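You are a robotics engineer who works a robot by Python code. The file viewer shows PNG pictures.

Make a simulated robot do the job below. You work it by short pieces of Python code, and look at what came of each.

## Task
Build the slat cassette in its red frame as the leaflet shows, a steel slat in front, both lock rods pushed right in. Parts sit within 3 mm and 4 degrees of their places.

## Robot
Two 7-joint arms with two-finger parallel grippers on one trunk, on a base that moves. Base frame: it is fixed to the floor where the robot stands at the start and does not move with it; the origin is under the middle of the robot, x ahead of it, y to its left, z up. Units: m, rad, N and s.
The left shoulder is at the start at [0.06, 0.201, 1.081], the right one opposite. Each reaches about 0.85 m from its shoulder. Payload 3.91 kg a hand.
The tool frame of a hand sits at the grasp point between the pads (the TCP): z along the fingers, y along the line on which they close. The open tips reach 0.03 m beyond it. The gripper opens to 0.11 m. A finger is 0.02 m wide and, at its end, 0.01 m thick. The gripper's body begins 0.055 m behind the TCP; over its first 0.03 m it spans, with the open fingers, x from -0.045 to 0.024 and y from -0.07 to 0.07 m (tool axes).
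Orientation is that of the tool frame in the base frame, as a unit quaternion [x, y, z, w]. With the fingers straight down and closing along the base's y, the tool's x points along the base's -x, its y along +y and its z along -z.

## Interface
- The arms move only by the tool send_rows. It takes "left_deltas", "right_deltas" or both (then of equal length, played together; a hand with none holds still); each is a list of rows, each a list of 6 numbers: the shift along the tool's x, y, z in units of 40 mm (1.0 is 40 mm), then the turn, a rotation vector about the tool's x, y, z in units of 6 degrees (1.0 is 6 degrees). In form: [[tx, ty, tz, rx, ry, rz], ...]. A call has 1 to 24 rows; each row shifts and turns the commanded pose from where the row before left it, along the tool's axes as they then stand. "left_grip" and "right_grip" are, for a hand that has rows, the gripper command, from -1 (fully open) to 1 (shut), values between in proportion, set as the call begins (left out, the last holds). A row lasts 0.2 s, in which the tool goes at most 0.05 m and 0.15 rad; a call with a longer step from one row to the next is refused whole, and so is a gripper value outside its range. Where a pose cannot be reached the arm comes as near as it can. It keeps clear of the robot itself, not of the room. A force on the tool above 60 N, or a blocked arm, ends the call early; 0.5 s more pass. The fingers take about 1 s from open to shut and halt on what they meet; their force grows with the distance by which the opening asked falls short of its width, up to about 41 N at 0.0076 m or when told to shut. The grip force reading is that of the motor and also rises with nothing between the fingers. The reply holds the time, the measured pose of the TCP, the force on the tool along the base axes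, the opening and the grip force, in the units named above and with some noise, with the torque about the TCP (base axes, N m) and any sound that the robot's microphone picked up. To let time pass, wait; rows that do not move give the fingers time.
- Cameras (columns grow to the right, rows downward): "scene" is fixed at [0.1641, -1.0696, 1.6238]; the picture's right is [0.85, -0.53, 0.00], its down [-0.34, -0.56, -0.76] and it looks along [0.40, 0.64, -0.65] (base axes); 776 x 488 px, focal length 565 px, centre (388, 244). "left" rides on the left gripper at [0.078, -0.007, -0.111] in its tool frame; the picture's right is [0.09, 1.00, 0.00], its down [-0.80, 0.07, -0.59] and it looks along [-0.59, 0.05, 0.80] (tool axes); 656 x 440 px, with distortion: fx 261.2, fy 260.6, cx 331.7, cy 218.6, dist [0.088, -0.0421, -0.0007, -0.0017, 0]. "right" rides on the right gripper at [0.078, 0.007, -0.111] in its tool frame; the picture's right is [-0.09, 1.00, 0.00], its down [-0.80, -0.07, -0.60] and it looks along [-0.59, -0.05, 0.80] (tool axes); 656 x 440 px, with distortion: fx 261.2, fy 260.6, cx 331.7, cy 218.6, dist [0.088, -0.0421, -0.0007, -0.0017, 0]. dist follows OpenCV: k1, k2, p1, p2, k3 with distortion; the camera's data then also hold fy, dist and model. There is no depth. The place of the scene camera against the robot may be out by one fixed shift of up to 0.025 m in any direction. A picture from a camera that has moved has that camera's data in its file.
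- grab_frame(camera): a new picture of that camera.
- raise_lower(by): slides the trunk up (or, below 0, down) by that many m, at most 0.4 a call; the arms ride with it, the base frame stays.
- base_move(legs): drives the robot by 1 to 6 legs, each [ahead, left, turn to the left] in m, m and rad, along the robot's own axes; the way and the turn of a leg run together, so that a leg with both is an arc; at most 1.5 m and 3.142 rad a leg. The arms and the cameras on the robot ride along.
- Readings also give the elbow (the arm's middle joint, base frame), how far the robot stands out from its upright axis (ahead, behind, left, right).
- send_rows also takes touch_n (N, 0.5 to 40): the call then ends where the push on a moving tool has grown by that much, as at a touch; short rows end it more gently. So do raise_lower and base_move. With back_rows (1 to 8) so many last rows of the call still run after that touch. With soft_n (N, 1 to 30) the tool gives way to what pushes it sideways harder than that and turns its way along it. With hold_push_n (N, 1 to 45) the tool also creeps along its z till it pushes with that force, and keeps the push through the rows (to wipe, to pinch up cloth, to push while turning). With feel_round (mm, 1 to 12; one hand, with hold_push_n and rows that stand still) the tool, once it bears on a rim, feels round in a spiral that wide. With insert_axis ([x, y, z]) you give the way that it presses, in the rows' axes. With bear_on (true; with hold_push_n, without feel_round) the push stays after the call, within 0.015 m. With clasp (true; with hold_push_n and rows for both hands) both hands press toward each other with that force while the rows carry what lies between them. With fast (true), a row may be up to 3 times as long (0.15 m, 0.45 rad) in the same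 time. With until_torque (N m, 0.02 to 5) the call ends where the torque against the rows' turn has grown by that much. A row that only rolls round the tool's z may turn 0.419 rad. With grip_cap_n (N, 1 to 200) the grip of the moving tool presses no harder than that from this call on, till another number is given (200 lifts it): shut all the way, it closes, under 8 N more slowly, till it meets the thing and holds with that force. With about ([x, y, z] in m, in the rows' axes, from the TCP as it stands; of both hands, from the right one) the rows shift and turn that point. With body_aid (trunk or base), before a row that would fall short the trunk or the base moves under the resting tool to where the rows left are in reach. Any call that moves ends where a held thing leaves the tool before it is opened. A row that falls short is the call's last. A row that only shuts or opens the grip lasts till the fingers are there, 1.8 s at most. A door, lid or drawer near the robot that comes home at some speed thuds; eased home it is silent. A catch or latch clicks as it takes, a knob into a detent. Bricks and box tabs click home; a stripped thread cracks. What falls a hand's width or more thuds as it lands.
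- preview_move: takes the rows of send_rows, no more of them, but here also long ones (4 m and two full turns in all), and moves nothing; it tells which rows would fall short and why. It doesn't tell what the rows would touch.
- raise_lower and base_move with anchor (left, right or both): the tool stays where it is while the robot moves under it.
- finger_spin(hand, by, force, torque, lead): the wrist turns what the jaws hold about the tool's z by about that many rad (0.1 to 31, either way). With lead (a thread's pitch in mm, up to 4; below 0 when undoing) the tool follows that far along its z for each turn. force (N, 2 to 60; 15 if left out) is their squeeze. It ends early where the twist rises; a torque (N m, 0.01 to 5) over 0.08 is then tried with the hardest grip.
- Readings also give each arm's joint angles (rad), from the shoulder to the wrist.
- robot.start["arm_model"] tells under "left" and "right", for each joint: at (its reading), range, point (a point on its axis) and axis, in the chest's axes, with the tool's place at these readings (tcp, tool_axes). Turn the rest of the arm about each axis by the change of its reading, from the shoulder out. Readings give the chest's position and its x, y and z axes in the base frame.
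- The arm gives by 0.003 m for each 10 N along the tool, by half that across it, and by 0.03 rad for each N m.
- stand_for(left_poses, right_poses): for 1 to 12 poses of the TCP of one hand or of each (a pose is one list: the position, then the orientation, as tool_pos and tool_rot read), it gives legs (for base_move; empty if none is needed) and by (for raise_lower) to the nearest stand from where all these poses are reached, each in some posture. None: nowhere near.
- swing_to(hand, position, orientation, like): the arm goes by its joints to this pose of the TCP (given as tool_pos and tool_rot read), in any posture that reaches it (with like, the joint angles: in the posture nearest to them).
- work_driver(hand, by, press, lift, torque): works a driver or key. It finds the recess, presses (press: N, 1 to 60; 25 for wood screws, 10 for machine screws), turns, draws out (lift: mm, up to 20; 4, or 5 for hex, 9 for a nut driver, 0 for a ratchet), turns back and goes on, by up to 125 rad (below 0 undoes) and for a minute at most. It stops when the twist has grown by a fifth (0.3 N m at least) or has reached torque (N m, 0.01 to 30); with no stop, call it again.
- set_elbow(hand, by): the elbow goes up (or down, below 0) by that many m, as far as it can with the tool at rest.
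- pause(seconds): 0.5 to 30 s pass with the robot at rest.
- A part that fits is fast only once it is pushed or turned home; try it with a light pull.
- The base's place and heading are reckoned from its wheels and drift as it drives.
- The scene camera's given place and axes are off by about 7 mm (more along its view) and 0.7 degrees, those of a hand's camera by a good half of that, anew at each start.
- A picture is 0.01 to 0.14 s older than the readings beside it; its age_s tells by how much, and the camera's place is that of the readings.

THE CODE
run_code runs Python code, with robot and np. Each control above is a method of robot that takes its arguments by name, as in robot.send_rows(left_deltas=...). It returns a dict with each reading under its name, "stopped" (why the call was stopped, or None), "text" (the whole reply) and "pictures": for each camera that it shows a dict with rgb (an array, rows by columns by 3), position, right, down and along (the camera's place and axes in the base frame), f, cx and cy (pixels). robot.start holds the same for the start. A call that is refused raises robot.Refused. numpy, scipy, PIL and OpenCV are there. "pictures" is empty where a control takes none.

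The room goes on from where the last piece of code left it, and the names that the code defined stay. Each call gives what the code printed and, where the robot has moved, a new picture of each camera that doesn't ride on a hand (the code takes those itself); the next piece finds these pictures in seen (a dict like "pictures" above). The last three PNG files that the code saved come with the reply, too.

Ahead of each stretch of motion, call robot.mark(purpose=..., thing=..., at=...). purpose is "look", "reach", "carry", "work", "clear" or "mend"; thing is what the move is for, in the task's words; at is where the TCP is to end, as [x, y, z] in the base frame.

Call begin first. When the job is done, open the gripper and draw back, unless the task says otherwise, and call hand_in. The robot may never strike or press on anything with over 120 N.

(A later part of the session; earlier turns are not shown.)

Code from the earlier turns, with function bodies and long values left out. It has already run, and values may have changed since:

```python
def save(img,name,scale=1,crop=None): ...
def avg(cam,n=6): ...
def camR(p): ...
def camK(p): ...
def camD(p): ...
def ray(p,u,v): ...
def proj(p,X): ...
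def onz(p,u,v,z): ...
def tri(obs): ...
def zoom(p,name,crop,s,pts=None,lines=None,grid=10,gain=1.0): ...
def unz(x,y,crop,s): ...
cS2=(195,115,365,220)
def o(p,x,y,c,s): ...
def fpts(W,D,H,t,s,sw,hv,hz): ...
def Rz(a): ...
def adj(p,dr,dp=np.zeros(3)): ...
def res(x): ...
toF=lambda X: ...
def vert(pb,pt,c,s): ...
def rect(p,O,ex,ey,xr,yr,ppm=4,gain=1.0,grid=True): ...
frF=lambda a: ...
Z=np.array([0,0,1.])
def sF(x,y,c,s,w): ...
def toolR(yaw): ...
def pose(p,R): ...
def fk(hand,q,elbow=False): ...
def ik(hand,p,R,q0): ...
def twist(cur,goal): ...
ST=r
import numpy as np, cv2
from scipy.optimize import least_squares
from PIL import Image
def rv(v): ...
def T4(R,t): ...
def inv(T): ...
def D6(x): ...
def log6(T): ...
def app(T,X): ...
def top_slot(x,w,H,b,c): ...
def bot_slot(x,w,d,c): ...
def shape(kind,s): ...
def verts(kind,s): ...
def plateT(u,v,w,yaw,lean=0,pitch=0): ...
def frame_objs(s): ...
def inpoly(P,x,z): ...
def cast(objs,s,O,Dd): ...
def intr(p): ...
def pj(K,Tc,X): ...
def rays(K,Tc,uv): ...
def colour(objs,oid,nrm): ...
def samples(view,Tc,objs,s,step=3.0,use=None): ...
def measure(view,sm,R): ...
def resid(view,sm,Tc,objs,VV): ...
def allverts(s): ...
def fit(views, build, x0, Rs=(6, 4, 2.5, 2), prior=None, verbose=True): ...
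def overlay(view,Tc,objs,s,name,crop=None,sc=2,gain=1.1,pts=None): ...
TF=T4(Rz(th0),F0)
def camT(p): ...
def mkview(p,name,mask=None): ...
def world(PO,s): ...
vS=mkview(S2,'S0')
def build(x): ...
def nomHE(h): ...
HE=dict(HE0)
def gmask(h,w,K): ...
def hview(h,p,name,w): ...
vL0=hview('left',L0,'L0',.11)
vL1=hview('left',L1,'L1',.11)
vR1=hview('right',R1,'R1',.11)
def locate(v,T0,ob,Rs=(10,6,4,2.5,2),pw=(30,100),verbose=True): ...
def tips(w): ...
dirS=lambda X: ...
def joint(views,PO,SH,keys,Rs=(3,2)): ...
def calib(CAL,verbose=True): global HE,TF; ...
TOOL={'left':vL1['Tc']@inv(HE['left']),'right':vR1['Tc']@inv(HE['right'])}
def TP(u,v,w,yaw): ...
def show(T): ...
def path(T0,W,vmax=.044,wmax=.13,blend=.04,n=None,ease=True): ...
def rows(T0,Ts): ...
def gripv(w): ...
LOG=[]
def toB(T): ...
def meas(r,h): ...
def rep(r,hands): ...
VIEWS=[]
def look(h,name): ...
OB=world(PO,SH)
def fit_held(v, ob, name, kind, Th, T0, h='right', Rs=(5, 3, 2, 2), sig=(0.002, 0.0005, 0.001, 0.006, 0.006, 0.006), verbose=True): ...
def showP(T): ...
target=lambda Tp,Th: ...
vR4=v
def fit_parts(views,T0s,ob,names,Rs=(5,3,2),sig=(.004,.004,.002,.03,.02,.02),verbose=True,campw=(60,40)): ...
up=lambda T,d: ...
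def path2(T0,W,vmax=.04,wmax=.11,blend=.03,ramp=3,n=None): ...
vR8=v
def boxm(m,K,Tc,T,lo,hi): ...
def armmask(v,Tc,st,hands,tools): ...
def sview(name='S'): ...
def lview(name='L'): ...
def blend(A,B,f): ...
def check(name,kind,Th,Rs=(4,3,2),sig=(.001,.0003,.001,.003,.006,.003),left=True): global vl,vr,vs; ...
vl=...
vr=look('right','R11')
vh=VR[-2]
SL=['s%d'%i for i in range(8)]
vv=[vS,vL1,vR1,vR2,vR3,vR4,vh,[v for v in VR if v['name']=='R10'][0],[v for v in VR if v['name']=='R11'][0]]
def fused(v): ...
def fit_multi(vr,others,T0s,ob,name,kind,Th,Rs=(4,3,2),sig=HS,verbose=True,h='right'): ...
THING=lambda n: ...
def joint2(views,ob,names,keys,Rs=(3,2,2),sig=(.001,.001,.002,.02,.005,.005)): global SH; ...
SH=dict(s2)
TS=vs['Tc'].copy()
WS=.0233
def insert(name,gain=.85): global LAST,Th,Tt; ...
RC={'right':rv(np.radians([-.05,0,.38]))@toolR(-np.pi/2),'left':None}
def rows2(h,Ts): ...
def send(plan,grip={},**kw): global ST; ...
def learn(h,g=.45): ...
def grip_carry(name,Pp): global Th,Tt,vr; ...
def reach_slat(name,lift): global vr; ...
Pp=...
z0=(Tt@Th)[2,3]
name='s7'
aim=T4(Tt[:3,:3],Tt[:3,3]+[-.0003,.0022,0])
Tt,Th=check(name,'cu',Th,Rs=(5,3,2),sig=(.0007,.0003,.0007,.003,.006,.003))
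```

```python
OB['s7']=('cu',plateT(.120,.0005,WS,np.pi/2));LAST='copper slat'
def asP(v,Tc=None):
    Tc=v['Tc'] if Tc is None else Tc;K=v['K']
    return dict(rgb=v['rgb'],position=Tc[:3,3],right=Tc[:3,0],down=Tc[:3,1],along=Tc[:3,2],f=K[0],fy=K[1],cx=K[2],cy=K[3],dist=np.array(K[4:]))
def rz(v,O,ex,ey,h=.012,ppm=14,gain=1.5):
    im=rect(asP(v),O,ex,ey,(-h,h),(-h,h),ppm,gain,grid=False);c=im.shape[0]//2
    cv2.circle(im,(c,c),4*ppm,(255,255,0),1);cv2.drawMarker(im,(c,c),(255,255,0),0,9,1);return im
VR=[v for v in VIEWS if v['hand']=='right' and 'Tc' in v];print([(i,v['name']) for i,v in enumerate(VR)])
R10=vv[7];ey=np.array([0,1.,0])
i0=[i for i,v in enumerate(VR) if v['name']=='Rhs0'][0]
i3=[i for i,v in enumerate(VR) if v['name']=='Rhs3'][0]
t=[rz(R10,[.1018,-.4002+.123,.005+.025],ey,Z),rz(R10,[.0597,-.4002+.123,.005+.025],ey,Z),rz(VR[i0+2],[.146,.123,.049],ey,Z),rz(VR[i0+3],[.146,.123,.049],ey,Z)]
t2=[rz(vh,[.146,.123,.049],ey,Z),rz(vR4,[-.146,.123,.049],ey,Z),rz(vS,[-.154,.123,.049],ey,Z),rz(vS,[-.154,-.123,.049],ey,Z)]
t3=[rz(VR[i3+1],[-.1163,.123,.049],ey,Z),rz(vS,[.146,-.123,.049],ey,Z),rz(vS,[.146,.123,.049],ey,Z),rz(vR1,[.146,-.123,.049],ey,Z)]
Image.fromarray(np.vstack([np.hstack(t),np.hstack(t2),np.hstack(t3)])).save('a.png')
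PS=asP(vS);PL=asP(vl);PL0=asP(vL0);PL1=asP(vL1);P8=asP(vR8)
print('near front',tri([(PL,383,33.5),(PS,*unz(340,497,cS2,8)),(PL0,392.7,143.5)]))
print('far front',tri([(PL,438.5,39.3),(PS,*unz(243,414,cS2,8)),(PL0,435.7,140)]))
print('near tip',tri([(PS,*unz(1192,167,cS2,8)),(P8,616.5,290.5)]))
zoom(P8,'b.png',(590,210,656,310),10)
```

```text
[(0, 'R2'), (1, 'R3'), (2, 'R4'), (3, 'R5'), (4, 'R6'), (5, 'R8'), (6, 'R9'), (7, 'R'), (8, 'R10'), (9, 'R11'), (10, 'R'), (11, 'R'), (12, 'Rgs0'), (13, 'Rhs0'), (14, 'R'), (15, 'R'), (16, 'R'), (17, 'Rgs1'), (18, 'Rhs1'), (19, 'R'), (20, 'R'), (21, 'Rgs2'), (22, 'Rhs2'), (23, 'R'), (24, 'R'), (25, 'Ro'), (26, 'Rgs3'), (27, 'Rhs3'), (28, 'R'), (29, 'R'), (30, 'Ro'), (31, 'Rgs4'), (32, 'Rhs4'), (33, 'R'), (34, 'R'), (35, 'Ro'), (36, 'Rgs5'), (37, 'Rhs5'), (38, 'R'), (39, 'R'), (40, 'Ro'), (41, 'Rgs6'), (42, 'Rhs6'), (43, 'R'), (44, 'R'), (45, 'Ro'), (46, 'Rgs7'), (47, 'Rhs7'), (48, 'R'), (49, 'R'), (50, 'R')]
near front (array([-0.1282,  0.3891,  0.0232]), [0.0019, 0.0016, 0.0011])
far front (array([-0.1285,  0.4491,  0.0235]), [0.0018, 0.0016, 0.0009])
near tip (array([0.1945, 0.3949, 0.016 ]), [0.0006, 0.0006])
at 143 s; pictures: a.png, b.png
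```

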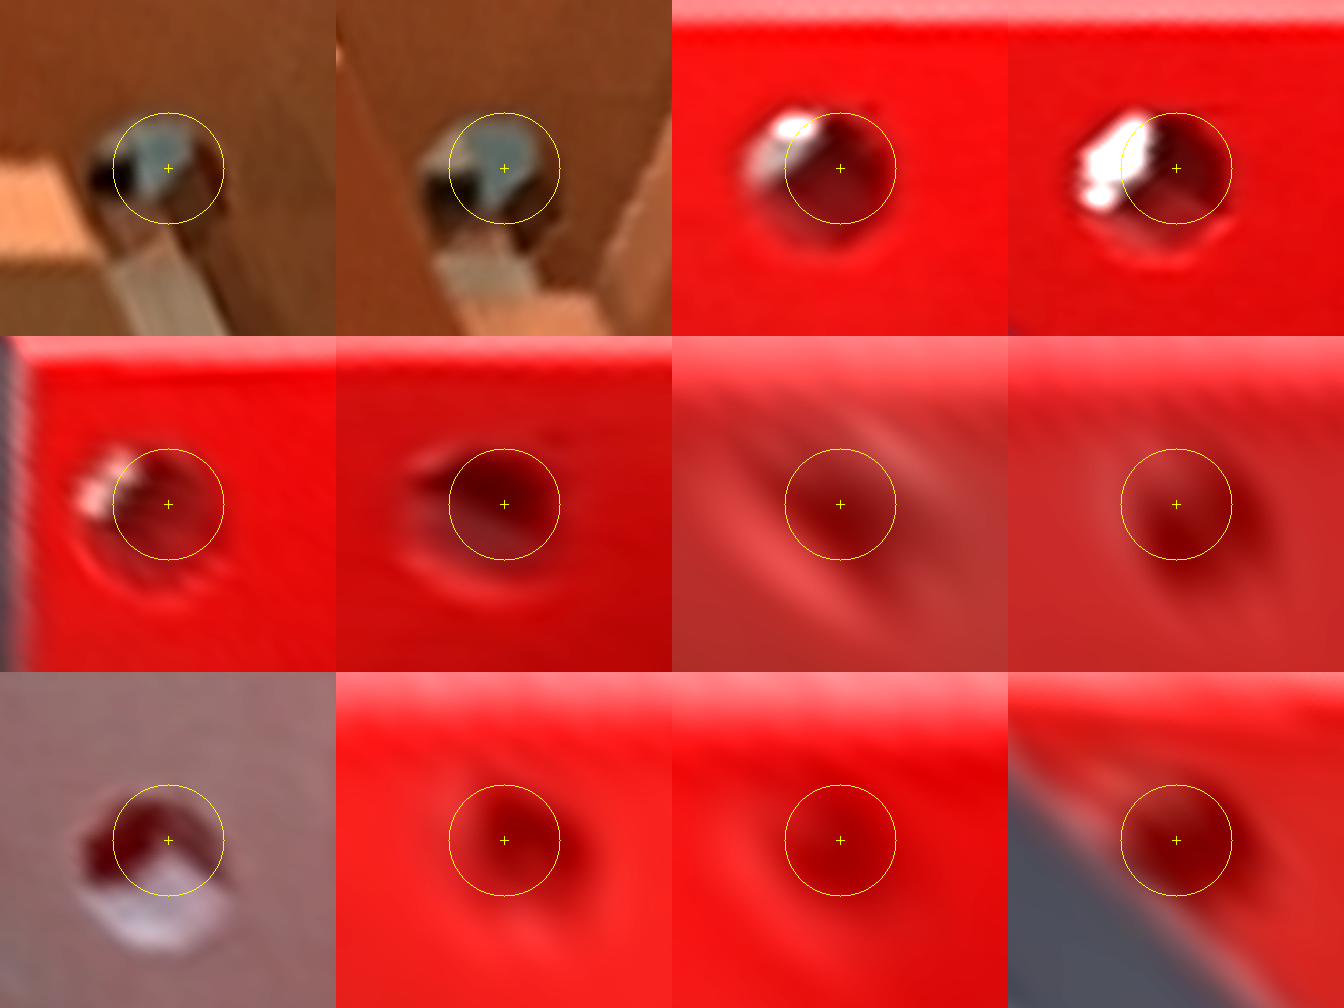

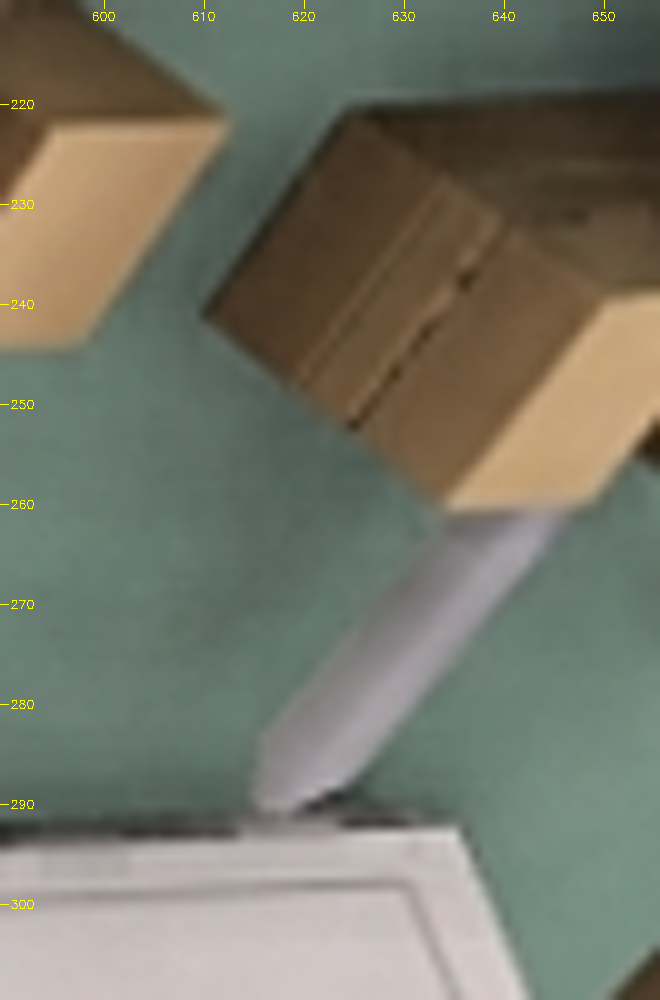

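```python
def rodTool(u,v,w,al,be=0.,dz=.016):
    # knob centre (u,v,w); tool leans forward by al, rolls about the rod by be (wrist to the left for be>0)
    R=rv([-be,0,0])@rv([0,-al,0])@toolR(np.pi);return T4(R,np.array([u,v,w])-R[:,2]*dz)
Ch=inv(TF)@T4(np.array(ST['chest axes']).T,ST['chest position']);print('chest',show(T4(Ch[:3,:3],Ch[:3,3])))
def test(cu,cv,ph,al,be,dzt=0,sf=True):
    C=T4(Rz(np.radians(ph)),[cu,cv,Ch[2,3]+dzt]);al=np.radians(al);be=np.radians(be)
    ps={'pickA':rodTool(-.146,.39,.022,al),'liftA':rodTool(-.146,.39,.07,al),'Ls':rodTool(-.51,.122,.048,al),'Lm':rodTool(-.35,.122,.048,al),'Le':rodTool(-.172,.122,.048,al),'Rs':rodTool(-.51,-.122,.048,al,be),'Re':rodTool(-.172,-.122,.048,al,be)}
    print('stand',cu,cv,ph,'dz',dzt)
    for k,T in ps.items():
        A=inv(C)@T;q,e=ik('left',A[:3,3],A[:3,:3],np.array([0,0.6,0,1.4,0,1.0,0]))
        B=TF@Ch@A;B[2,3]+=0
        s=robot.stand_for(left_poses=[pose(B[:3,3],B[:3,:3])])['text'].replace('\n',' ') if sf else ''
        print(' ',k,A[:3,3].round(3),q.round(2),round(e,4),s)
test(-.83,-.03,0,15,15)
test(-.87,0.0,-15,15,15)
```

```text
chest [-450.99  -83.27  234.59   13.46    0.15    0.11]
stand -0.83 -0.03 0 dz 0
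  pickA [ 0.68   0.42  -0.197] [ 0.3   1.1  -0.12  0.72 -0.15  0.95 -0.32] 0.0 legs: [[0.15, 0.0, 0.0]] by: -0.2
  liftA [ 0.68   0.42  -0.149] [ 0.28  1.04 -0.12  0.71 -0.15  1.04 -0.31] 0.0 legs: [[0.15, 0.075, 0.0]] by: -0.2
  Ls [ 0.316  0.152 -0.171] [-1.    0.57 -0.83  2.48  0.02  0.09  0.22] 0.0 legs: [] by: 0.0
  Lm [ 0.476  0.152 -0.171] [-0.53  0.7  -0.48  1.94 -0.23  0.36  0.34] 0.0 legs: [] by: 0.0
  Le [ 0.654  0.152 -0.171] [-0.23  1.02 -0.25  1.15 -0.23  0.77  0.23] 0.0 legs: [[0.0, 0.0, -0.262]] by: 0.0
  Rs [ 0.316 -0.088 -0.172] [-1.2   0.84 -0.42  2.13  0.33  0.13  0.59] 0.0 legs: [] by: 0.0
  Re [ 0.654 -0.088 -0.172] [-0.46  1.28 -0.14  0.85 -0.08  0.82  0.47] 0.0 legs: [[0.0, -0.075, 0.0], [0.0, 0.0, -0.262]] by: 0.0
stand -0.87 0.0 -15 dz 0
  pickA [ 0.594  0.563 -0.197] [ 0.54  0.98 -0.14  0.83 -0.1   0.9  -0.33] 0.0 legs: [[0.0, 0.15, 0.0]] by: 0.0
  liftA [ 0.594  0.563 -0.149] [ 0.51  0.91 -0.15  0.81 -0.1   0.99 -0.32] 0.0 legs: [[0.0, 0.15, 0.0]] by: 0.0
  Ls [ 0.312  0.21  -0.171] [-0.2   0.33 -0.14  2.51 -1.4   0.39  1.64] 0.0 legs: [] by: 0.0
  Lm [ 0.467  0.251 -0.171] [-0.39  0.62 -0.58  1.97 -0.21  0.35  0.35] 0.0 legs: [] by: 0.0
  Le [ 0.639  0.297 -0.171] [-0.04  0.92 -0.31  1.21 -0.2   0.74  0.23] 0.0 legs: [[0.0, 0.0, -0.262]] by: 0.0
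  Rs [ 0.374 -0.022 -0.172] [-1.08  0.81 -0.53  2.13  0.35  0.14  0.62] 0.0 legs: [] by: 0.0
  Re [ 0.701  0.066 -0.172] [-0.25  1.18 -0.2   0.89 -0.05  0.79  0.48] 0.0 legs: [[0.0, 0.0, -0.262]] by: 0.0
at 143 s; pictures: scene
```

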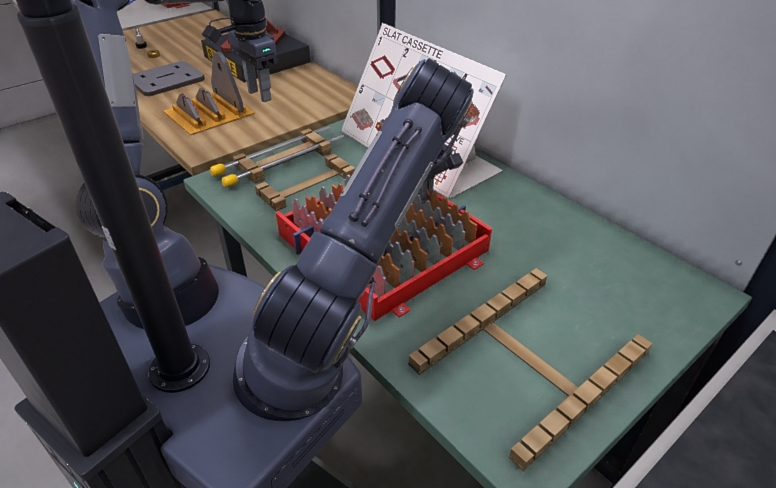

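```python
STA=T4(np.eye(3),[-.765,-.065,Ch[2,3]]);STB=T4(np.eye(3),[-.765,.13,Ch[2,3]])
PARK=TP(.15,-.50,.04,np.radians(-125))   # chest frame
qR,e=ik('right',PARK[:3,3],PARK[:3,:3],np.array([.7,0,-.3,1.6,-.2,1.3,-1.9]));print(qR,e)
ims=[]
for C,hv,pk in ((STA,-.122,.39),(STB,.122,.45)):
    for nm,T in (('pick',rodTool(-.146,pk,.022,0)),('s',rodTool(-.505,hv,.048,0)),('e',rodTool(-.172,hv,.048,0))):
        A=inv(C)@T;q,e=ik('left',A[:3,3],A[:3,:3],np.array([0,0.6,0,1.4,0,1.0,0]));B=TF@Ch@A
        print(nm,A[:3,3].round(3),q.round(2),round(e,4),robot.stand_for(left_poses=[pose(B[:3,3],B[:3,:3])])['text'].replace('\n',' '))
        if nm=='s':
            CB=TF@C;st={'chest axes':CB[:3,:3].T,'chest position':CB[:3,3],'left_joint angles':q,'right_joint angles':qR,'left_gripper_width':.03,'right_gripper_width':.02}
            m=armmask(vS,TS,st,['left','right'],{'left':T,'right':C@PARK});im=vS['rgb'].copy();im[m>0]=im[m>0]*.4+[100,100,0]
            for a in pj(vS['K'],TS,np.linspace([-.49,hv,.048],[-.154,hv,.048],40)).astype(int): cv2.circle(im,tuple(int(b) for b in a),1,(0,255,255),-1)
            ims.append(im)
Image.fromarray(np.hstack(ims)).save('a.png')
```

```text
[ 0.7291 -0.2987 -0.2924  1.8283 -0.2748  1.3059 -1.949 ] 1.656489897417206e-06
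pick [ 0.619  0.455 -0.197] [ 0.35  1.1  -0.16  0.67 -0.19  1.24 -0.36] 0.0 legs: [[0.15, 0.075, 0.0]] by: -0.2
s [ 0.26  -0.057 -0.171] [-1.12  0.79 -0.26  2.08 -0.05  0.57  0.95] 0.0 legs: [] by: 0.0
e [ 0.593 -0.057 -0.171] [-0.51  1.28 -0.17  0.83 -0.17  1.2   0.52] 0.0 legs: [[0.0, -0.075, 0.0], [0.0, 0.0, -0.262]] by: 0.0
pick [ 0.619  0.32  -0.197] [ 0.11  1.02 -0.18  0.99 -0.21  1.08 -0.1 ] 0.0 legs: [[0.0, 0.075, 0.0], [0.0, 0.0, -0.262]] by: 0.0
s [ 0.26  -0.008 -0.171] [-1.07  0.71 -0.31  2.21 -0.08  0.51  0.89] 0.0 legs: [] by: 0.0
e [ 0.593 -0.008 -0.171] [-0.45  1.18 -0.18  0.97 -0.18  1.13  0.46] 0.0 legs: [[0.0, 0.0, -0.262]] by: 0.0
at 143 s; pictures: scene, a.png
```

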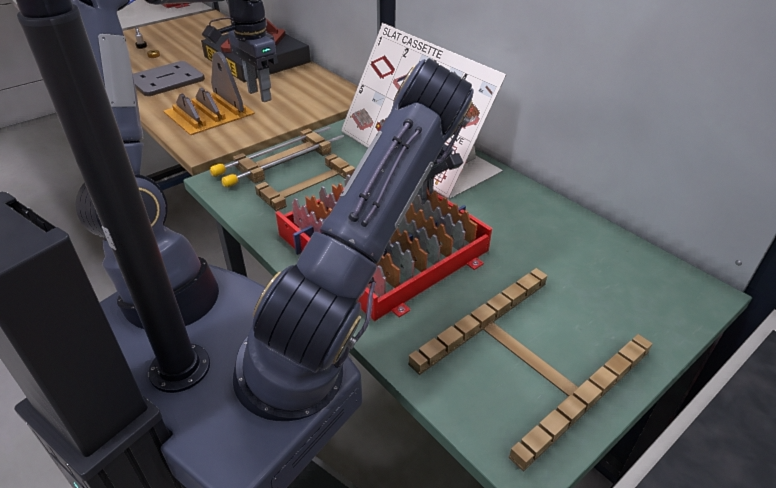

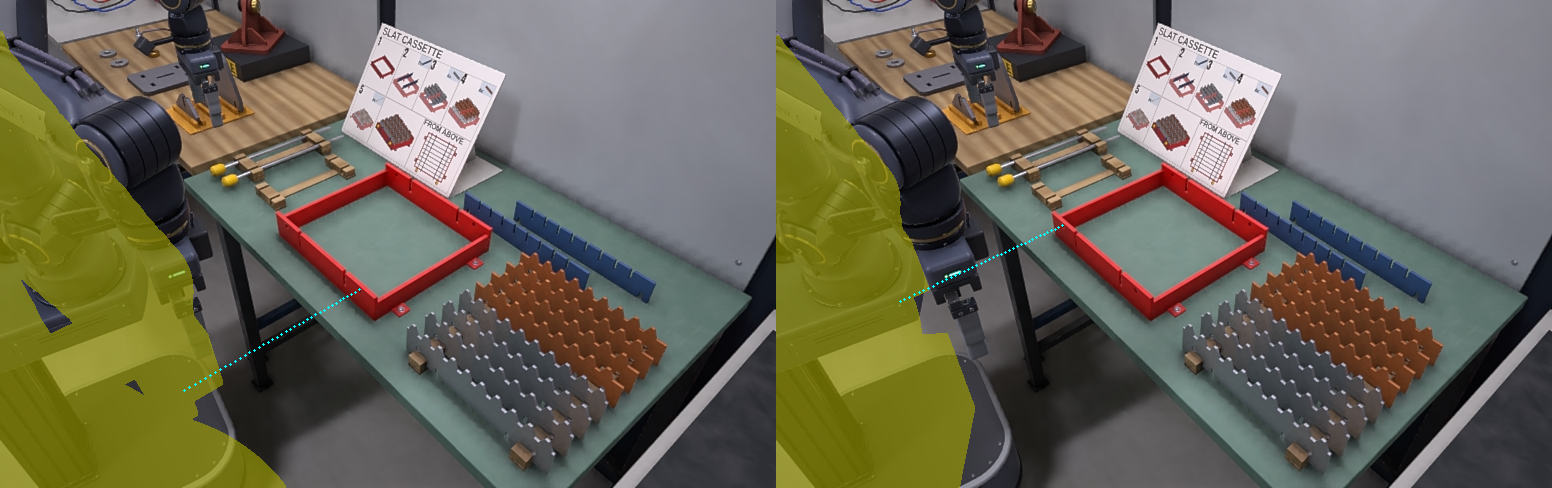

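```python
for C,hv,pk in ((STA,-.122,.39),(STB,.122,.45)):
    seq=[rodTool(-.146,pk,.1,0),rodTool(-.146,pk,.022,0),rodTool(-.146,pk,.06,0),rodTool(-.45,pk-.1,.06,0),rodTool(-.51,hv,.048,0),rodTool(-.35,hv,.048,0),rodTool(-.168,hv,.048,0)]
    print(robot.preview_move(left_deltas=rows(TOOL['left'],[Ch@inv(C)@T for T in seq]))['text'])
Tt=TOOL['right'];Pk=Ch@PARK;Pk=TP(*Pk[:3,3],np.arctan2(Pk[1,0],Pk[0,0]))
pr=path2(Tt,[up(Tt,.09),Pk],vmax=.046,blend=.025,ramp=1);print(len(pr),show(Pk),robot.preview_move(right_deltas=rows(Tt,pr))['text'])
```

```text
left hand would fall short: row 7 (row 7: the arm would meet the other arm; short by 0.142 m and 0.0 rad; no clear posture reaches the last pose from here; it does with the base 0.0 m ahead and -0.1 to the left; it does with the tool turned by [-0.489, -0.192, 0.0] rad about the base axes; with body_aid the robot looks for a place from which the rows are in reach)
left hand would fall short: row 7 (row 7: the arm would meet the other arm; short by 0.103 m and 0.0 rad; no clear posture reaches the last pose from here; it does with the base 0.1 m ahead and 0.0 to the left; it does with the tool turned by [-0.244, -0.105, 0.0] rad about the base axes; with body_aid the robot looks for a place from which the rows are in reach)
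17 [-188.62 -534.52  274.73 -111.54    0.      0.  ] every row is in reach
at 143 s; pictures: scene
```

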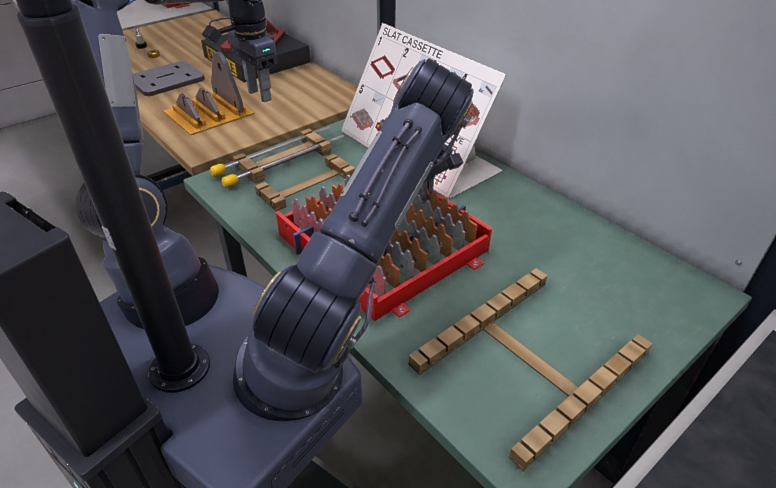

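```python
robot.mark(purpose='clear',thing='copper slat',at=toB(Pk))
r=send({'right':[Tt]},{'right':gripv(.02)})
r=send({'right':pr})
vs=sview();vl=lview()
OB={**OB}
o2=fit_parts([vs,vl],[TS,TOOL['left']@HE['left']],OB,SL,Rs=(3,2),sig=(.002,.002,.003,.02,.02,.01),campw=(500,300))
for C,hv,pk in ((STA,-.122,.39),(STB,.122,.45)):
    seq=[rodTool(-.146,pk,.1,0),rodTool(-.146,pk,.022,0),rodTool(-.146,pk,.06,0),rodTool(-.45,pk-.1,.06,0),rodTool(-.51,hv,.048,0),rodTool(-.35,hv,.048,0),rodTool(-.165,hv,.048,0)]
    print(robot.preview_move(left_deltas=rows(TOOL['left'],[Ch@inv(C)@T for T in seq]))['text'])
overlay(vl,vl['Tc'],o2,SH,'b.png',(0,0,330,290),4)
```

```text
right t 144.0 stop None cmd [119.81   0.36  72.71 -90.31   0.05  -0.33] meas [118.17   1.72  72.68 -90.05   0.19  -0.47] F [-0.5573 -0.3158 -0.2995] M [ 0.0363 -0.0261  0.01  ] w 0.0198 0.0
["right joints allow a turn about the tool's z of: [4.538, -2.443]"]
right t 148.0 stop None cmd [-188.62 -534.52  274.73 -111.54    0.      0.  ] meas [-186.91 -535.49  274.34 -111.15    0.42    0.34] F [-0.3159  0.5566 -0.7003] M [-0.0395  0.0063  0.    ] w 0.0198 0.1
["right joints allow a turn about the tool's z of: [5.236, -1.745]"]
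S 48 med|e| 0.13 inl 0.92
L 830 med|e| 0.19 inl 0.93
s0 [-118.33   -1.06   22.95   90.11   -0.04    0.32] sd [1.2 0.4 0.9 4.7 7.3 3.2]
s1 [-49.85  -1.02  23.75  90.05  -0.09  -0.21] sd [1.2 0.3 0.9 3.8 6.1 3. ]
s2 [17.75  0.07 24.24 89.87  0.15 -0.39] sd [1.3 0.5 1.  5.1 5.7 3.4]
s3 [85.28  0.2  24.41 90.03  0.14 -0.23] sd [1.3 0.8 1.  9.9 5.  3.7]
s4 [-84.55   0.51  24.61  90.08  -0.05  -0.18] sd [1.  0.3 0.7 4.4 6.7 2.5]
s5 [-15.75  -0.19  23.73  89.98   0.11  -0.47] sd [1.4 0.4 1.2 3.7 6.5 2.9]
s6 [52.35  0.37 23.85 90.1   0.18 -0.13] sd [1.4 0.7 1.  7.3 5.4 3.6]
s7 [120.29   0.74  23.61  90.24   0.25  -0.77] sd [ 1.3  1.2  1.1 12.7  6.6  5.2]
every row is in reach
every row is in reach
at 148 s; pictures: scene, b.png
```

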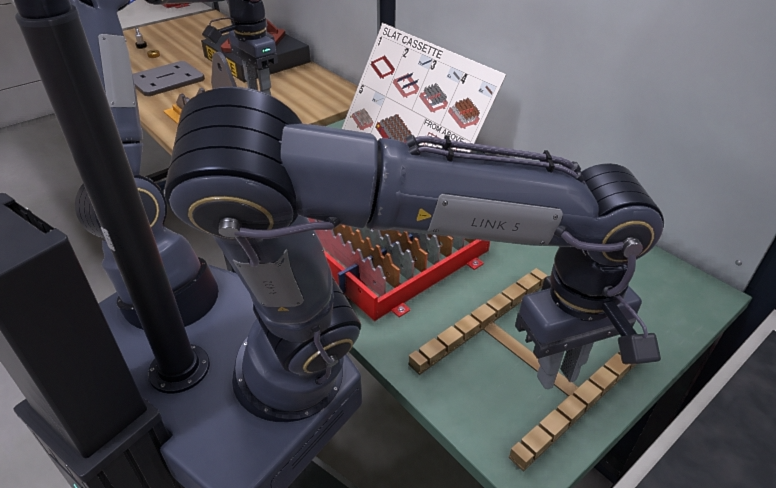

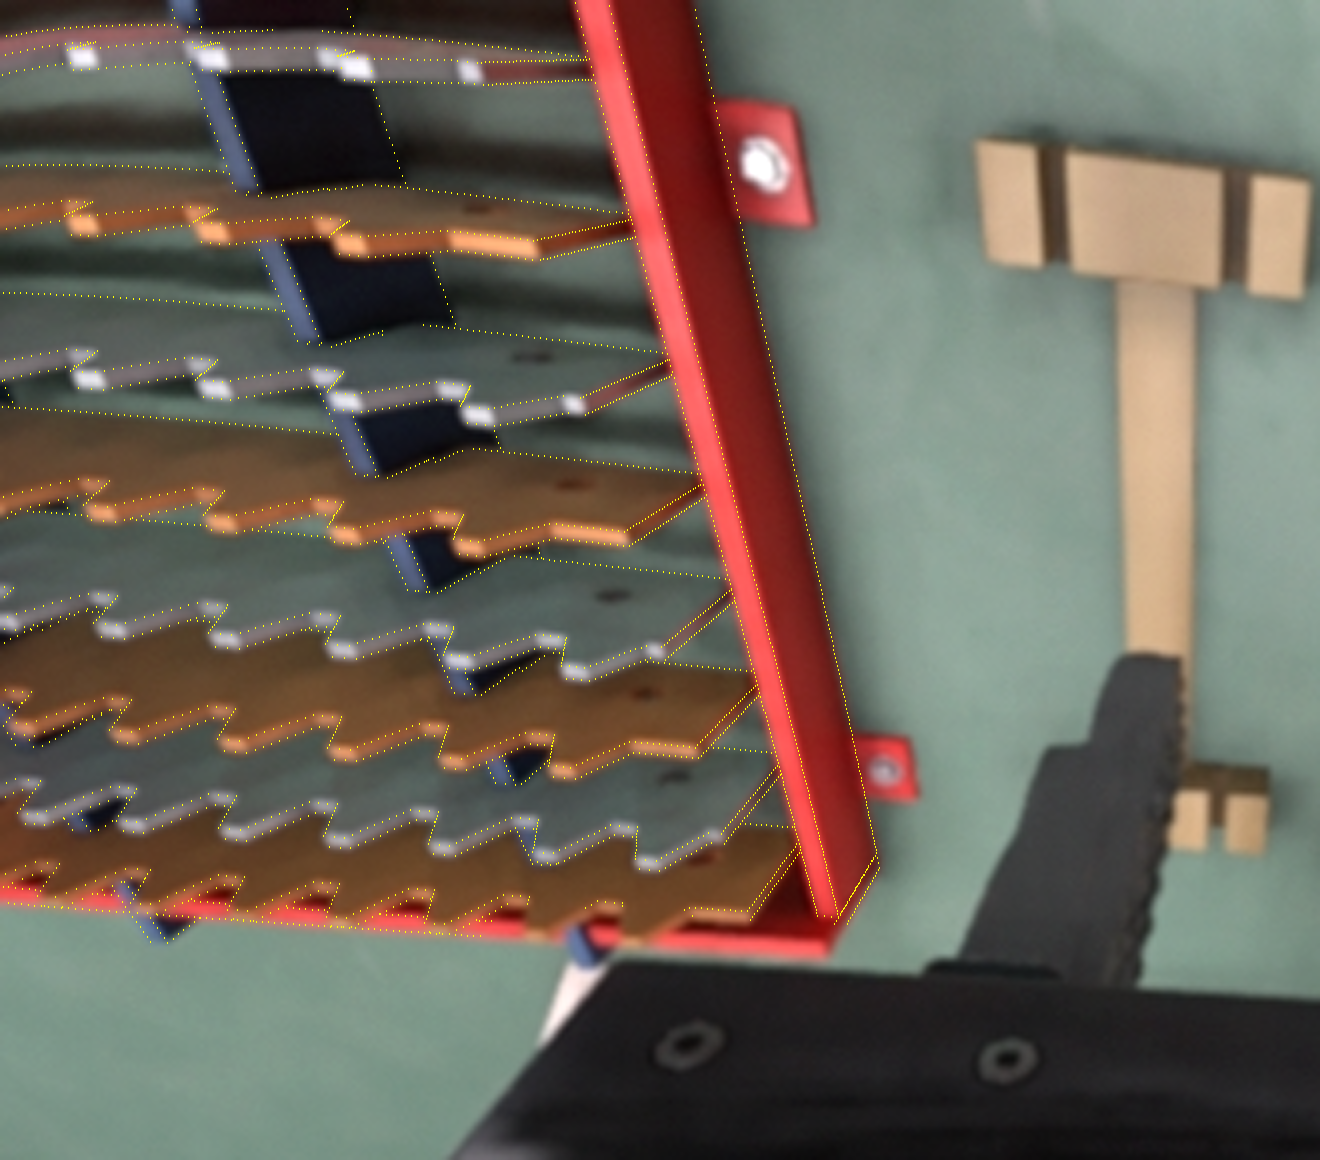

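```python
def chestF(): return inv(TF)@T4(np.array(ST['chest axes']).T,ST['chest position'])
def drive(C):
    global ST
    c=chestF();cur=np.array([c[0,3],c[1,3],np.arctan2(c[1,0],c[0,0])]);leg=twist(cur,[C[0,3],C[1,3],np.arctan2(C[1,0],C[0,0])]);print('leg',leg)
    r=robot.base_move(legs=[leg]);ST=r;LOG.append(r)
    for h in TOOL: TOOL[h]=meas(r,h);RC[h]=None
    rep(r,['left']);print('chest',show(chestF()));return r
robot.mark(purpose='reach',thing='lock rod',at=toB(rodTool(-.146,.39,.022,0)))
r=drive(STA)
vl=look('left','LA');locate(vl,fused(vl)@HE['left'],OB,Rs=(12,8,5,3,2));print(show(vl['Tc']@inv(HE['left'])))
overlay(vl,vl['Tc'],OB,SH,'a.png',None,2)
vs=sview();o2=fit_parts([vs],[TS],OB,SL,Rs=(2.5,2),sig=(.001,.002,.003,.01,.02,.01),campw=(500,300))
```

```text
leg [-0.30882876119599456, 0.05773067959568404, -0.23481640424992822]
left t 150.2 stop None cmd [-282.36  256.79  259.34  166.97   -0.27   -0.11] meas [-282.36  256.79  259.34  166.97   -0.27   -0.11] F [0.016  0.0991 0.3999] M [-0.028   0.0146 -0.01  ] w 0.0449 0.0
chest [-761.26  -69.04  234.21    0.35    0.11    0.03]
LA 99 med|e| 0.17 inl 0.94
  d [ 0.0056 -0.0011 -0.0022  0.0053 -0.0038  0.0027] sd [0.0015 0.0018 0.0029 0.0044 0.0052 0.0016]
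[-284.25  262.25  260.33  166.82   -0.58   -0.17]
S 520 med|e| 0.19 inl 0.93
s0 [-117.92   -0.13   22.57   90.16    0.07    0.41] sd [0.9 0.7 1.1 8.1 5.9 2.6]
s1 [-49.36  -0.32  22.79  90.07   0.16  -0.04] sd [0.9 0.8 1.3 8.5 7.5 2.9]
s2 [18.68  0.37 23.47 89.81 -0.04  0.02] sd [0.9 0.9 1.6 9.1 9.7 3.2]
s3 [86.24 -0.03 23.97 90.   -0.17  0.04] sd [0.9 1.  1.4 9.4 9.4 3.5]
s4 [-83.98   0.52  22.27  89.98  -0.51  -0.07] sd [0.9 0.8 1.2 8.3 7.6 3.4]
s5 [-15.16   0.47  23.05  89.99   0.04   0.07] sd [0.9 0.9 1.6 8.5 9.1 3.9]
s6 [53.37  0.75 24.21 89.81  0.07  0.17] sd [ 0.9  0.9  1.6  9.3 11.2  4.2]
s7 [120.56   0.28  22.73  90.04  -0.1    0.  ] sd [ 0.9  1.3  2.3  9.8 15.1  6.4]
at 150 s; pictures: scene, a.png
```

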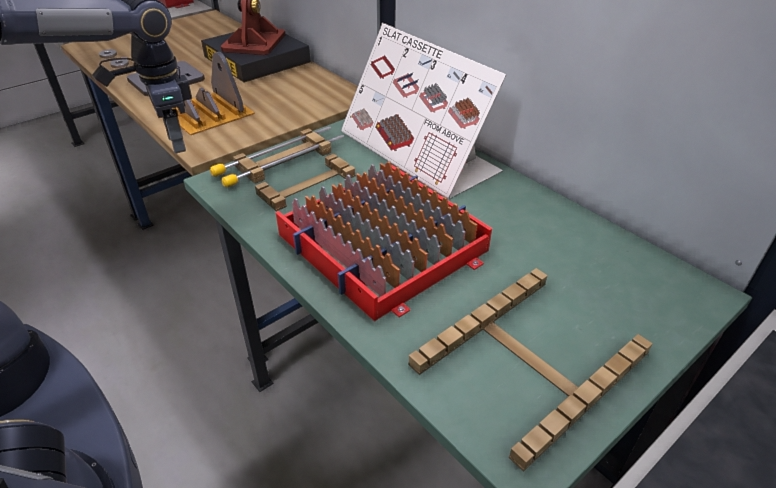

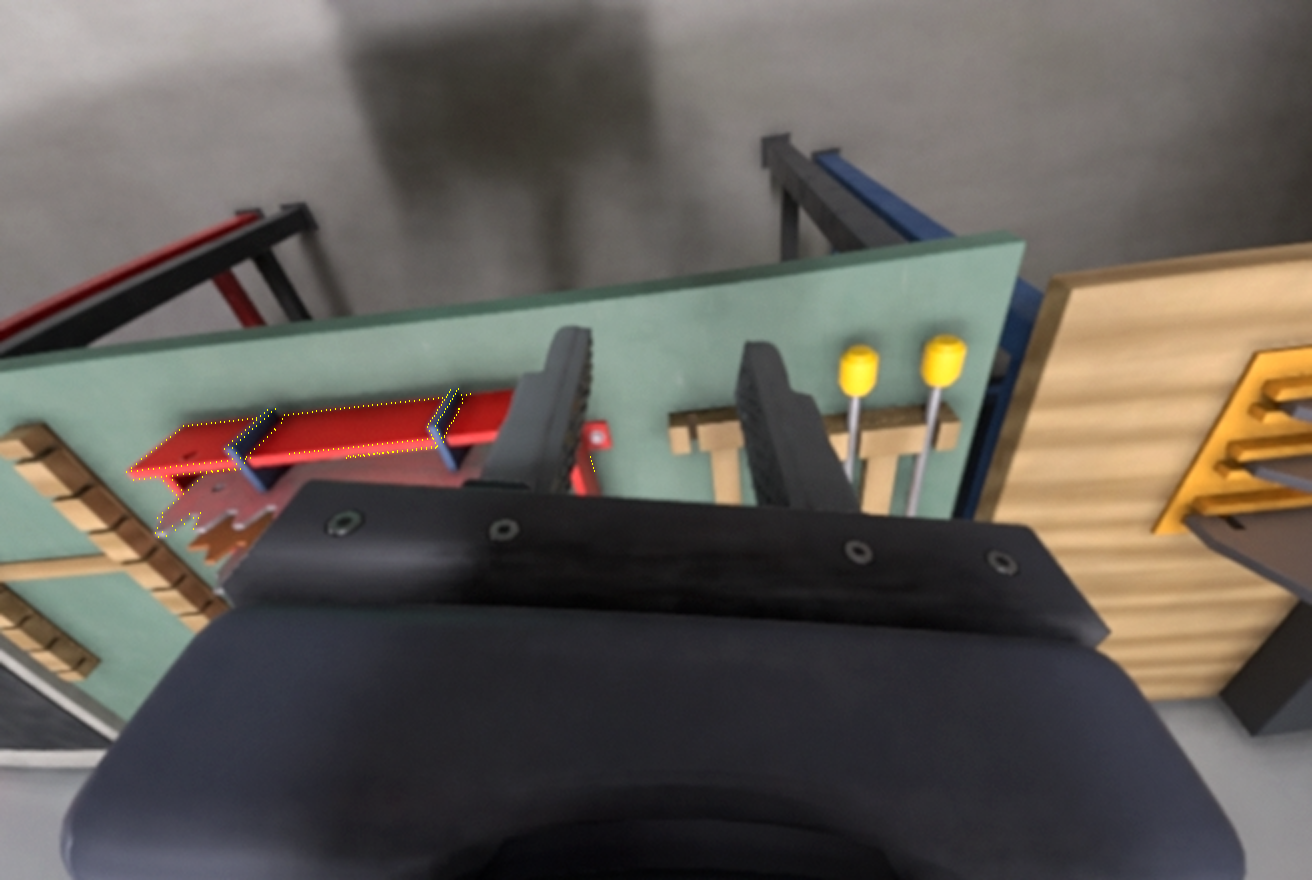

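```python
def setTF(v,tool):
    # re-anchor the table frame after a drive (shift and heading only)
    global TF
    B=TF@fused(v);d=B[:3,:3]@tool[:3,:3].T;yaw=np.arctan2(d[1,0],d[0,0]);R=Rz(yaw);t=B[:3,3]-R@tool[:3,3];t[2]=.8468;TF=T4(R,t);print('TF',t,yaw)
setTF(vl,vl['Tc']@inv(HE['left']));TOOL['left']=fused(vl);TOOL['right']=meas(ST,'right')
Hv=rodTool(-.146,.39,.085,0)
pl=path2(TOOL['left'],[up(Hv,.03),Hv],vmax=.045,ramp=1,blend=.02);print(len(pl))
r=send({'left':pl},{'left':gripv(.048)});print(r['left_joint angles'])
vl=look('left','LB');locate(vl,fused(vl)@HE['left'],OB,Rs=(8,5,3,2),pw=(200,400));print(show(vl['Tc']@inv(HE['left'])));vLB=vl
overlay(vl,vl['Tc'],OB,SH,'a.png',None,2);zoom(vl,'b.png',(270,40,470,270),6)
```

```text
TF [ 0.6201 -0.2804  0.8468] 0.1638159476629191
7
left t 152.1 stop None cmd [-146.  390.  101.  180.    0.    0.] meas [-145.77  389.58  100.8  -179.98   -0.12   -0.1 ] F [-0.5275  1.1008  0.1   ] M [-0.0115 -0.0082 -0.03  ] w 0.0476 0.0
["left joints allow a turn about the tool's z of: [2.793, -3.491]"]
[0.288, 1.018, -0.227, 0.642, -0.131, 1.356, -0.38]
LB 165 med|e| 0.30 inl 0.81
  d [-0.0008 -0.0018 -0.0003  0.0003  0.0017 -0.0018] sd [0.0008 0.0007 0.0006 0.0018 0.0025 0.0015]
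[-148.33  389.18   99.91 -179.85   -0.06   -0.08]
at 152 s; pictures: scene, a.png, b.png
```

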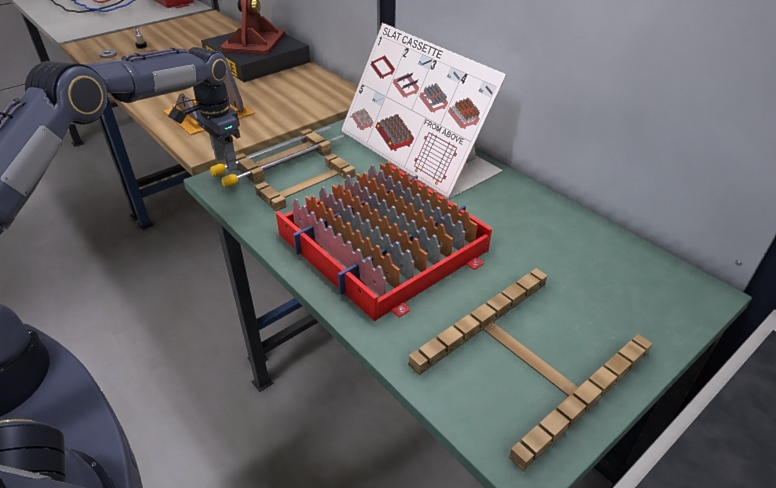

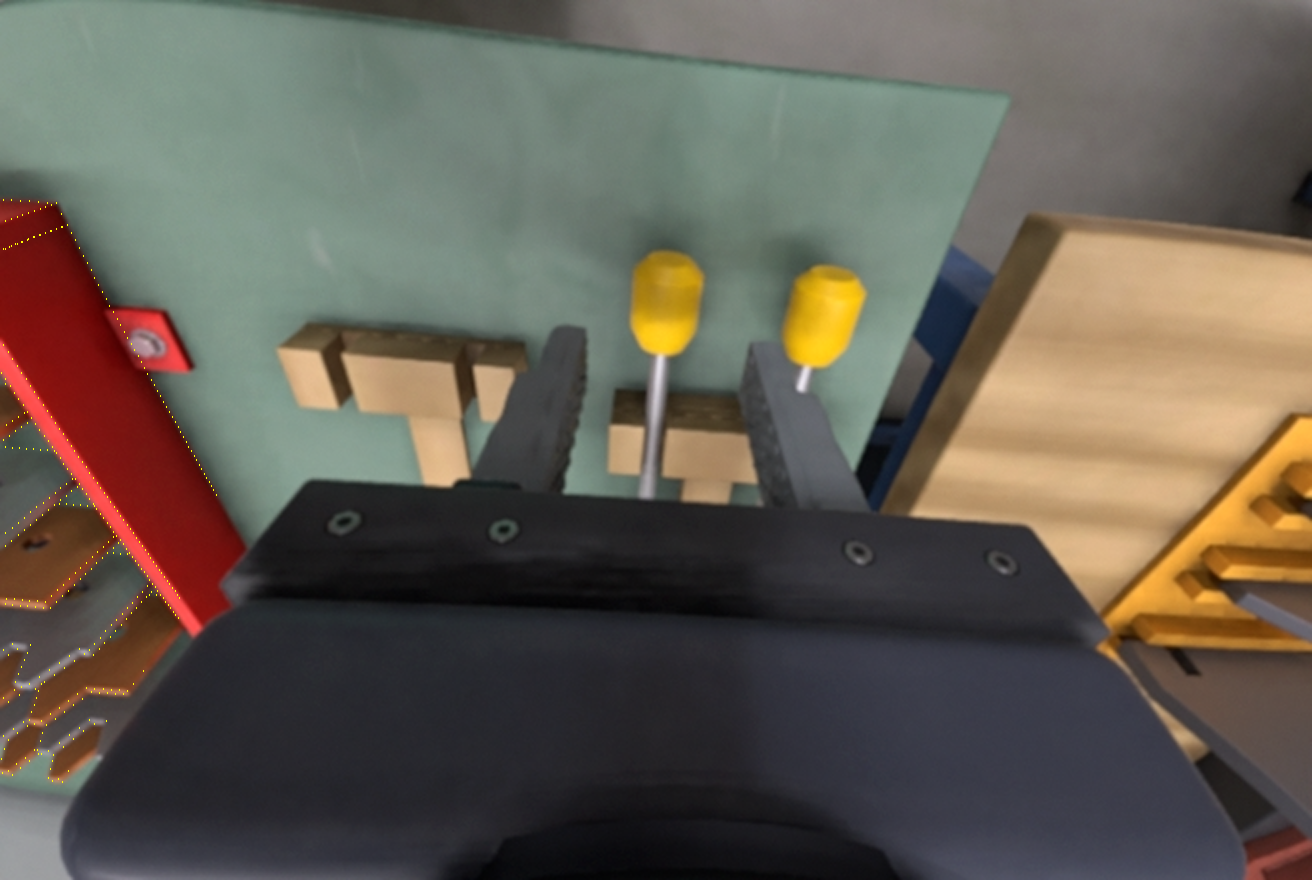

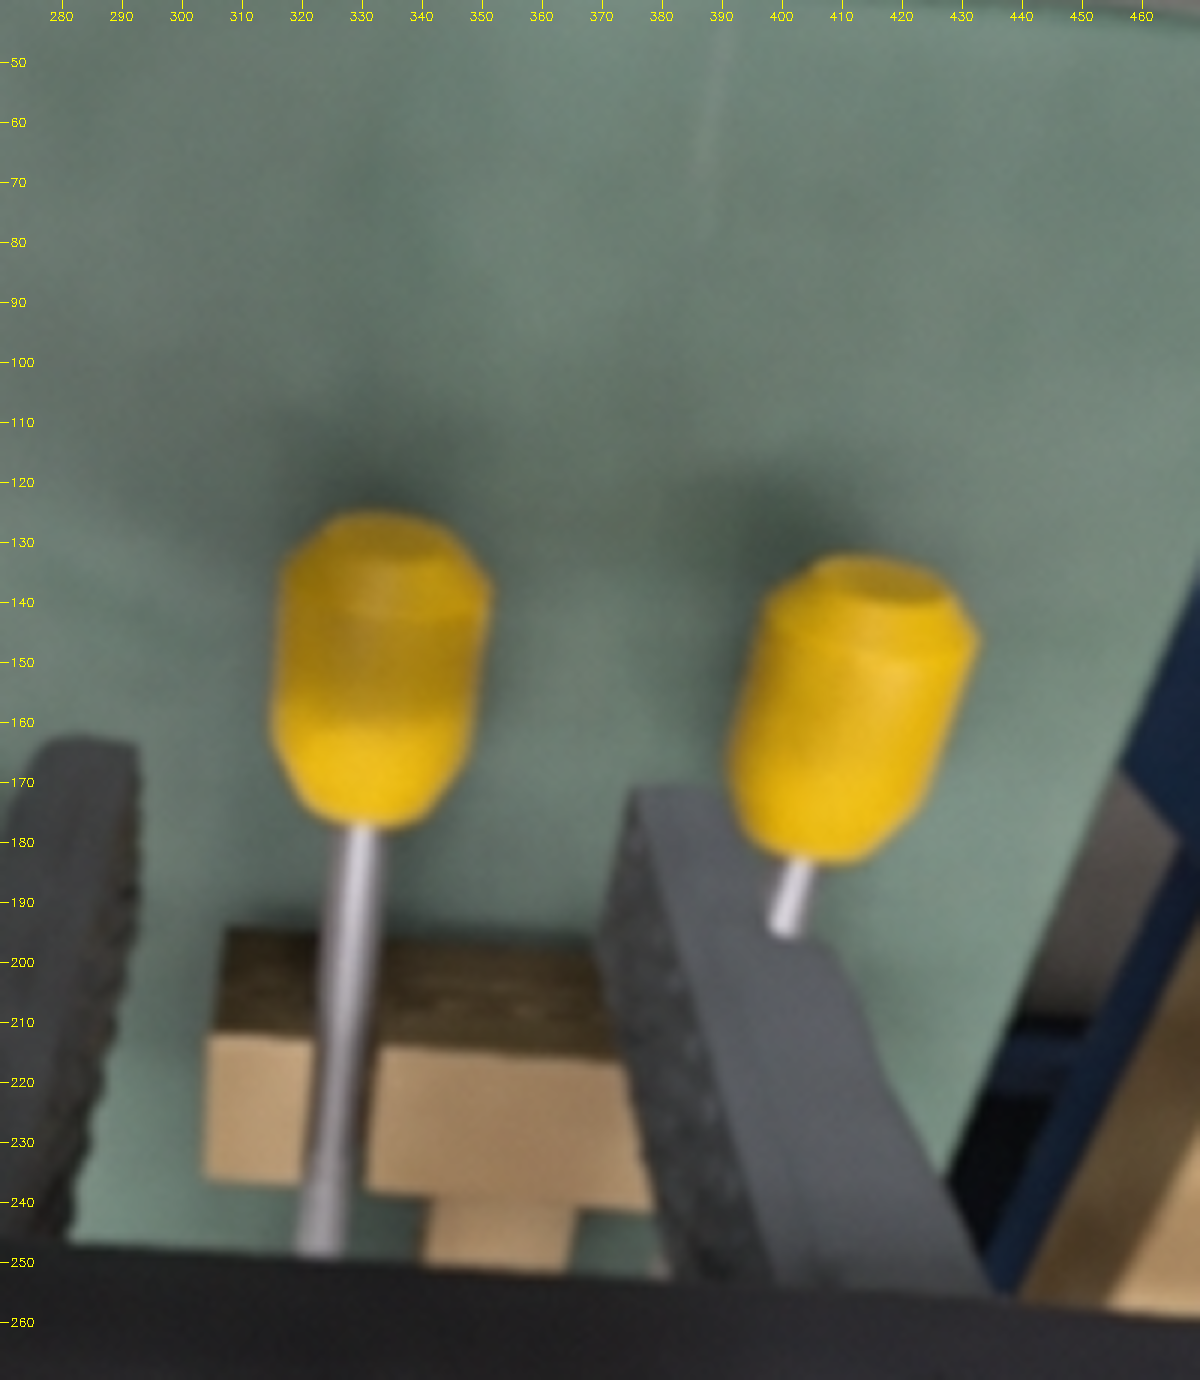

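```python
KN=dict(R=.013,r=.009,L=.036,c=.006,c2=.006)
def knob_pts(T,k):
    an=np.linspace(0,2*np.pi,48,endpoint=False);L=k['L']/2
    return app(T,np.vstack([np.c_[np.full(48,s),r*np.cos(an),r*np.sin(an)] for s,r in ((-L,k['r']),(-L+k['c'],k['R']),(L-k['c2'],k['R']),(L,k['r']))]))
from scipy.spatial import ConvexHull
def ycontour(v,Tc,T):
    uv=pj(v['K'],Tc,knob_pts(T,KN));lo=np.maximum(uv.min(0)-9,0).astype(int);hi=(uv.max(0)+10).astype(int);im=v['rgb'][lo[1]:hi[1],lo[0]:hi[0]].astype(np.float32)
    y=cv2.resize((im[...,0]-im[...,2]),None,fx=4,fy=4,interpolation=cv2.INTER_CUBIC);n,lab=cv2.connectedComponents((y>75).astype(np.uint8));c=((uv.mean(0)-lo)*4).astype(int);c=np.clip(c,0,np.array(y.shape[::-1])-1)
    m=(lab==lab[c[1],c[0]]).astype(np.uint8);ct=max(cv2.findContours(m,cv2.RETR_EXTERNAL,cv2.CHAIN_APPROX_NONE)[0],key=len)[::4,0];q=(ct+.5)/4-.5+lo
    return q[(q[:,1]>2)]
def hulld(uv,q):
    E=ConvexHull(uv).equations;return (q@E[:,:2].T+E[:,2]).max(1)
vLA=[v for v in VIEWS if v['name']=='LA'][0]
kv=[vS,vL0,vL1,vLA,vLB];K0=[[-.146,.39,.022],[-.146,.45,.022]]
cts=[[ycontour(v,v['Tc'],T4(np.eye(3),k)) for k in K0] for v in kv]
def f(x):
    k=dict(zip(('R','r','L','c','c2'),x[6:]));return np.concatenate([hulld(pj(v['K'],v['Tc'],knob_pts(T4(np.eye(3),x[3*j:3*j+3]),k)),cts[i][j]) for i,v in enumerate(kv) for j in (0,1)])
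s=least_squares(f,np.r_[np.ravel(K0),.013,.009,.036,.006,.006],loss='soft_l1',f_scale=.5,x_scale=.001);print(s.x*1000,np.median(abs(s.fun)))
for i,v in enumerate(kv):
    out=[]
    for j in (0,1):
        g=least_squares(lambda x:hulld(pj(v['K'],v['Tc'],knob_pts(T4(np.eye(3),[x[0],x[1],s.x[3*j+2]]),dict(zip(('R','r','L','c','c2'),s.x[6:])))),cts[i][j]),s.x[3*j:3*j+2],loss='soft_l1',f_scale=.5,x_scale=.001);out.append((g.x*1000).round(1))
    print(v['name'],out)
KN=dict(zip(('R','r','L','c','c2'),s.x[6:]));KP=s.x[:6].reshape(2,3)
PB=asP(vLB);print([onz(PB,u,v_,KP[0,2]) for u,v_ in ((329.5,180),(323,248))],[onz(PL,u,v_,KP[0,2]) for u,v_ in ((383,35),(364,138),(345.3,248))])
print('tipS',onz(PS,*unz(1192,167,cS2,8),KP[0,2]),onz(PS,*unz(1087,100,cS2,8),KP[0,2]),onz(P8,616.5,290.5,KP[0,2]))
```

```text
[-147.0319  389.3622   22.9321 -147.3361  449.1203   23.4936   12.4928    8.2485   33.6287    4.9192    7.5742] 0.2822767605603431
S0 [array([-146.6,  389.3]), array([-145.9,  450.5])]
L0 [array([-146.6,  389.9]), array([-146.2,  449.7])]
L1 [array([-147.5,  389. ]), array([-147.3,  448.7])]
LA [array([-145.9,  389.6]), array([-146. ,  449.2])]
LB [array([-147.1,  389.3]), array([-147.6,  449. ])]
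[array([-0.1235,  0.3892,  0.0229]), array([-0.047 ,  0.3896,  0.0229])] [array([-0.1288,  0.3893,  0.0229]), array([-0.0182,  0.3886,  0.0229]), array([0.1865, 0.39  , 0.0229])]
tipS [0.187  0.3838 0.0229] [0.1871 0.4435 0.0229] [0.1855 0.3854 0.0229]
at 152 s; pictures: none, as the robot has not moved
```

```python
TOOL['left']=vLB['Tc']@inv(HE['left']);RC['left']=blend(TOOL['left'],TP(0,0,0,np.pi),.5)[:3,:3]
G=rodTool(-.148,.3893,.0228,0)
r=send({'left':[up(G,.04),up(G,.015),G]})
r=send({'left':[G]},{'left':1})
vG=look('left','LG');vsG=sview()
robot.mark(purpose='carry',thing='lock rod',at=toB(rodTool(-.505,-.122,.048,0)))
r=send({'left':path2(G,[up(G,.04)],vmax=.02,ramp=2)})
vU=look('left','LU');vsU=sview()
Image.fromarray(np.hstack([cv2.resize(a['rgb'][100:270,250:410],None,fx=4,fy=4,interpolation=cv2.INTER_CUBIC) for a in (vG,vU)])).save('a.png')
TL=fused(vU);Tk=TL@inv(fused(vG))@T4(np.eye(3),KP[0])
zoom(asP(vsU,TS),'b.png',(200,100,370,210),8,lines=[(app(Tk,[.017,0,0]),app(Tk,[.336,0,-.001]))])
```

```text
left t 153.2 stop None cmd [-148.   389.3   38.8  180.     0.     0. ] meas [-147.47  389.15   37.7  -179.98   -0.12   -0.1 ] F [-0.9532 -0.2479 -0.5   ] M [0.0016 0.0099 0.03  ] w 0.0476 0.0
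["left joints allow a turn about the tool's z of: [2.793, -3.665]"]
left t 154.3 stop None cmd [-148.   389.3   38.8  180.     0.     0. ] meas [-147.07  389.08   38.2  -179.98   -0.23    0.02] F [ 0.4933 -0.0815  0.5   ] M [-0.005   0.0312  0.01  ] w 0.0249 40.8
["left joints allow a turn about the tool's z of: [2.793, -3.665]"]
left t 155.7 stop None cmd [-148.   389.3   78.8  180.     0.     0. ] meas [-147.16  390.41   81.   -179.98   -0.23    0.02] F [-0.3286 -0.1484 -0.9   ] M [0.0064 0.1003 0.01  ] w 0.0249 41.4
["left joints allow a turn about the tool's z of: [2.793, -3.665]"]
at 156 s; pictures: scene, a.png, b.png
```

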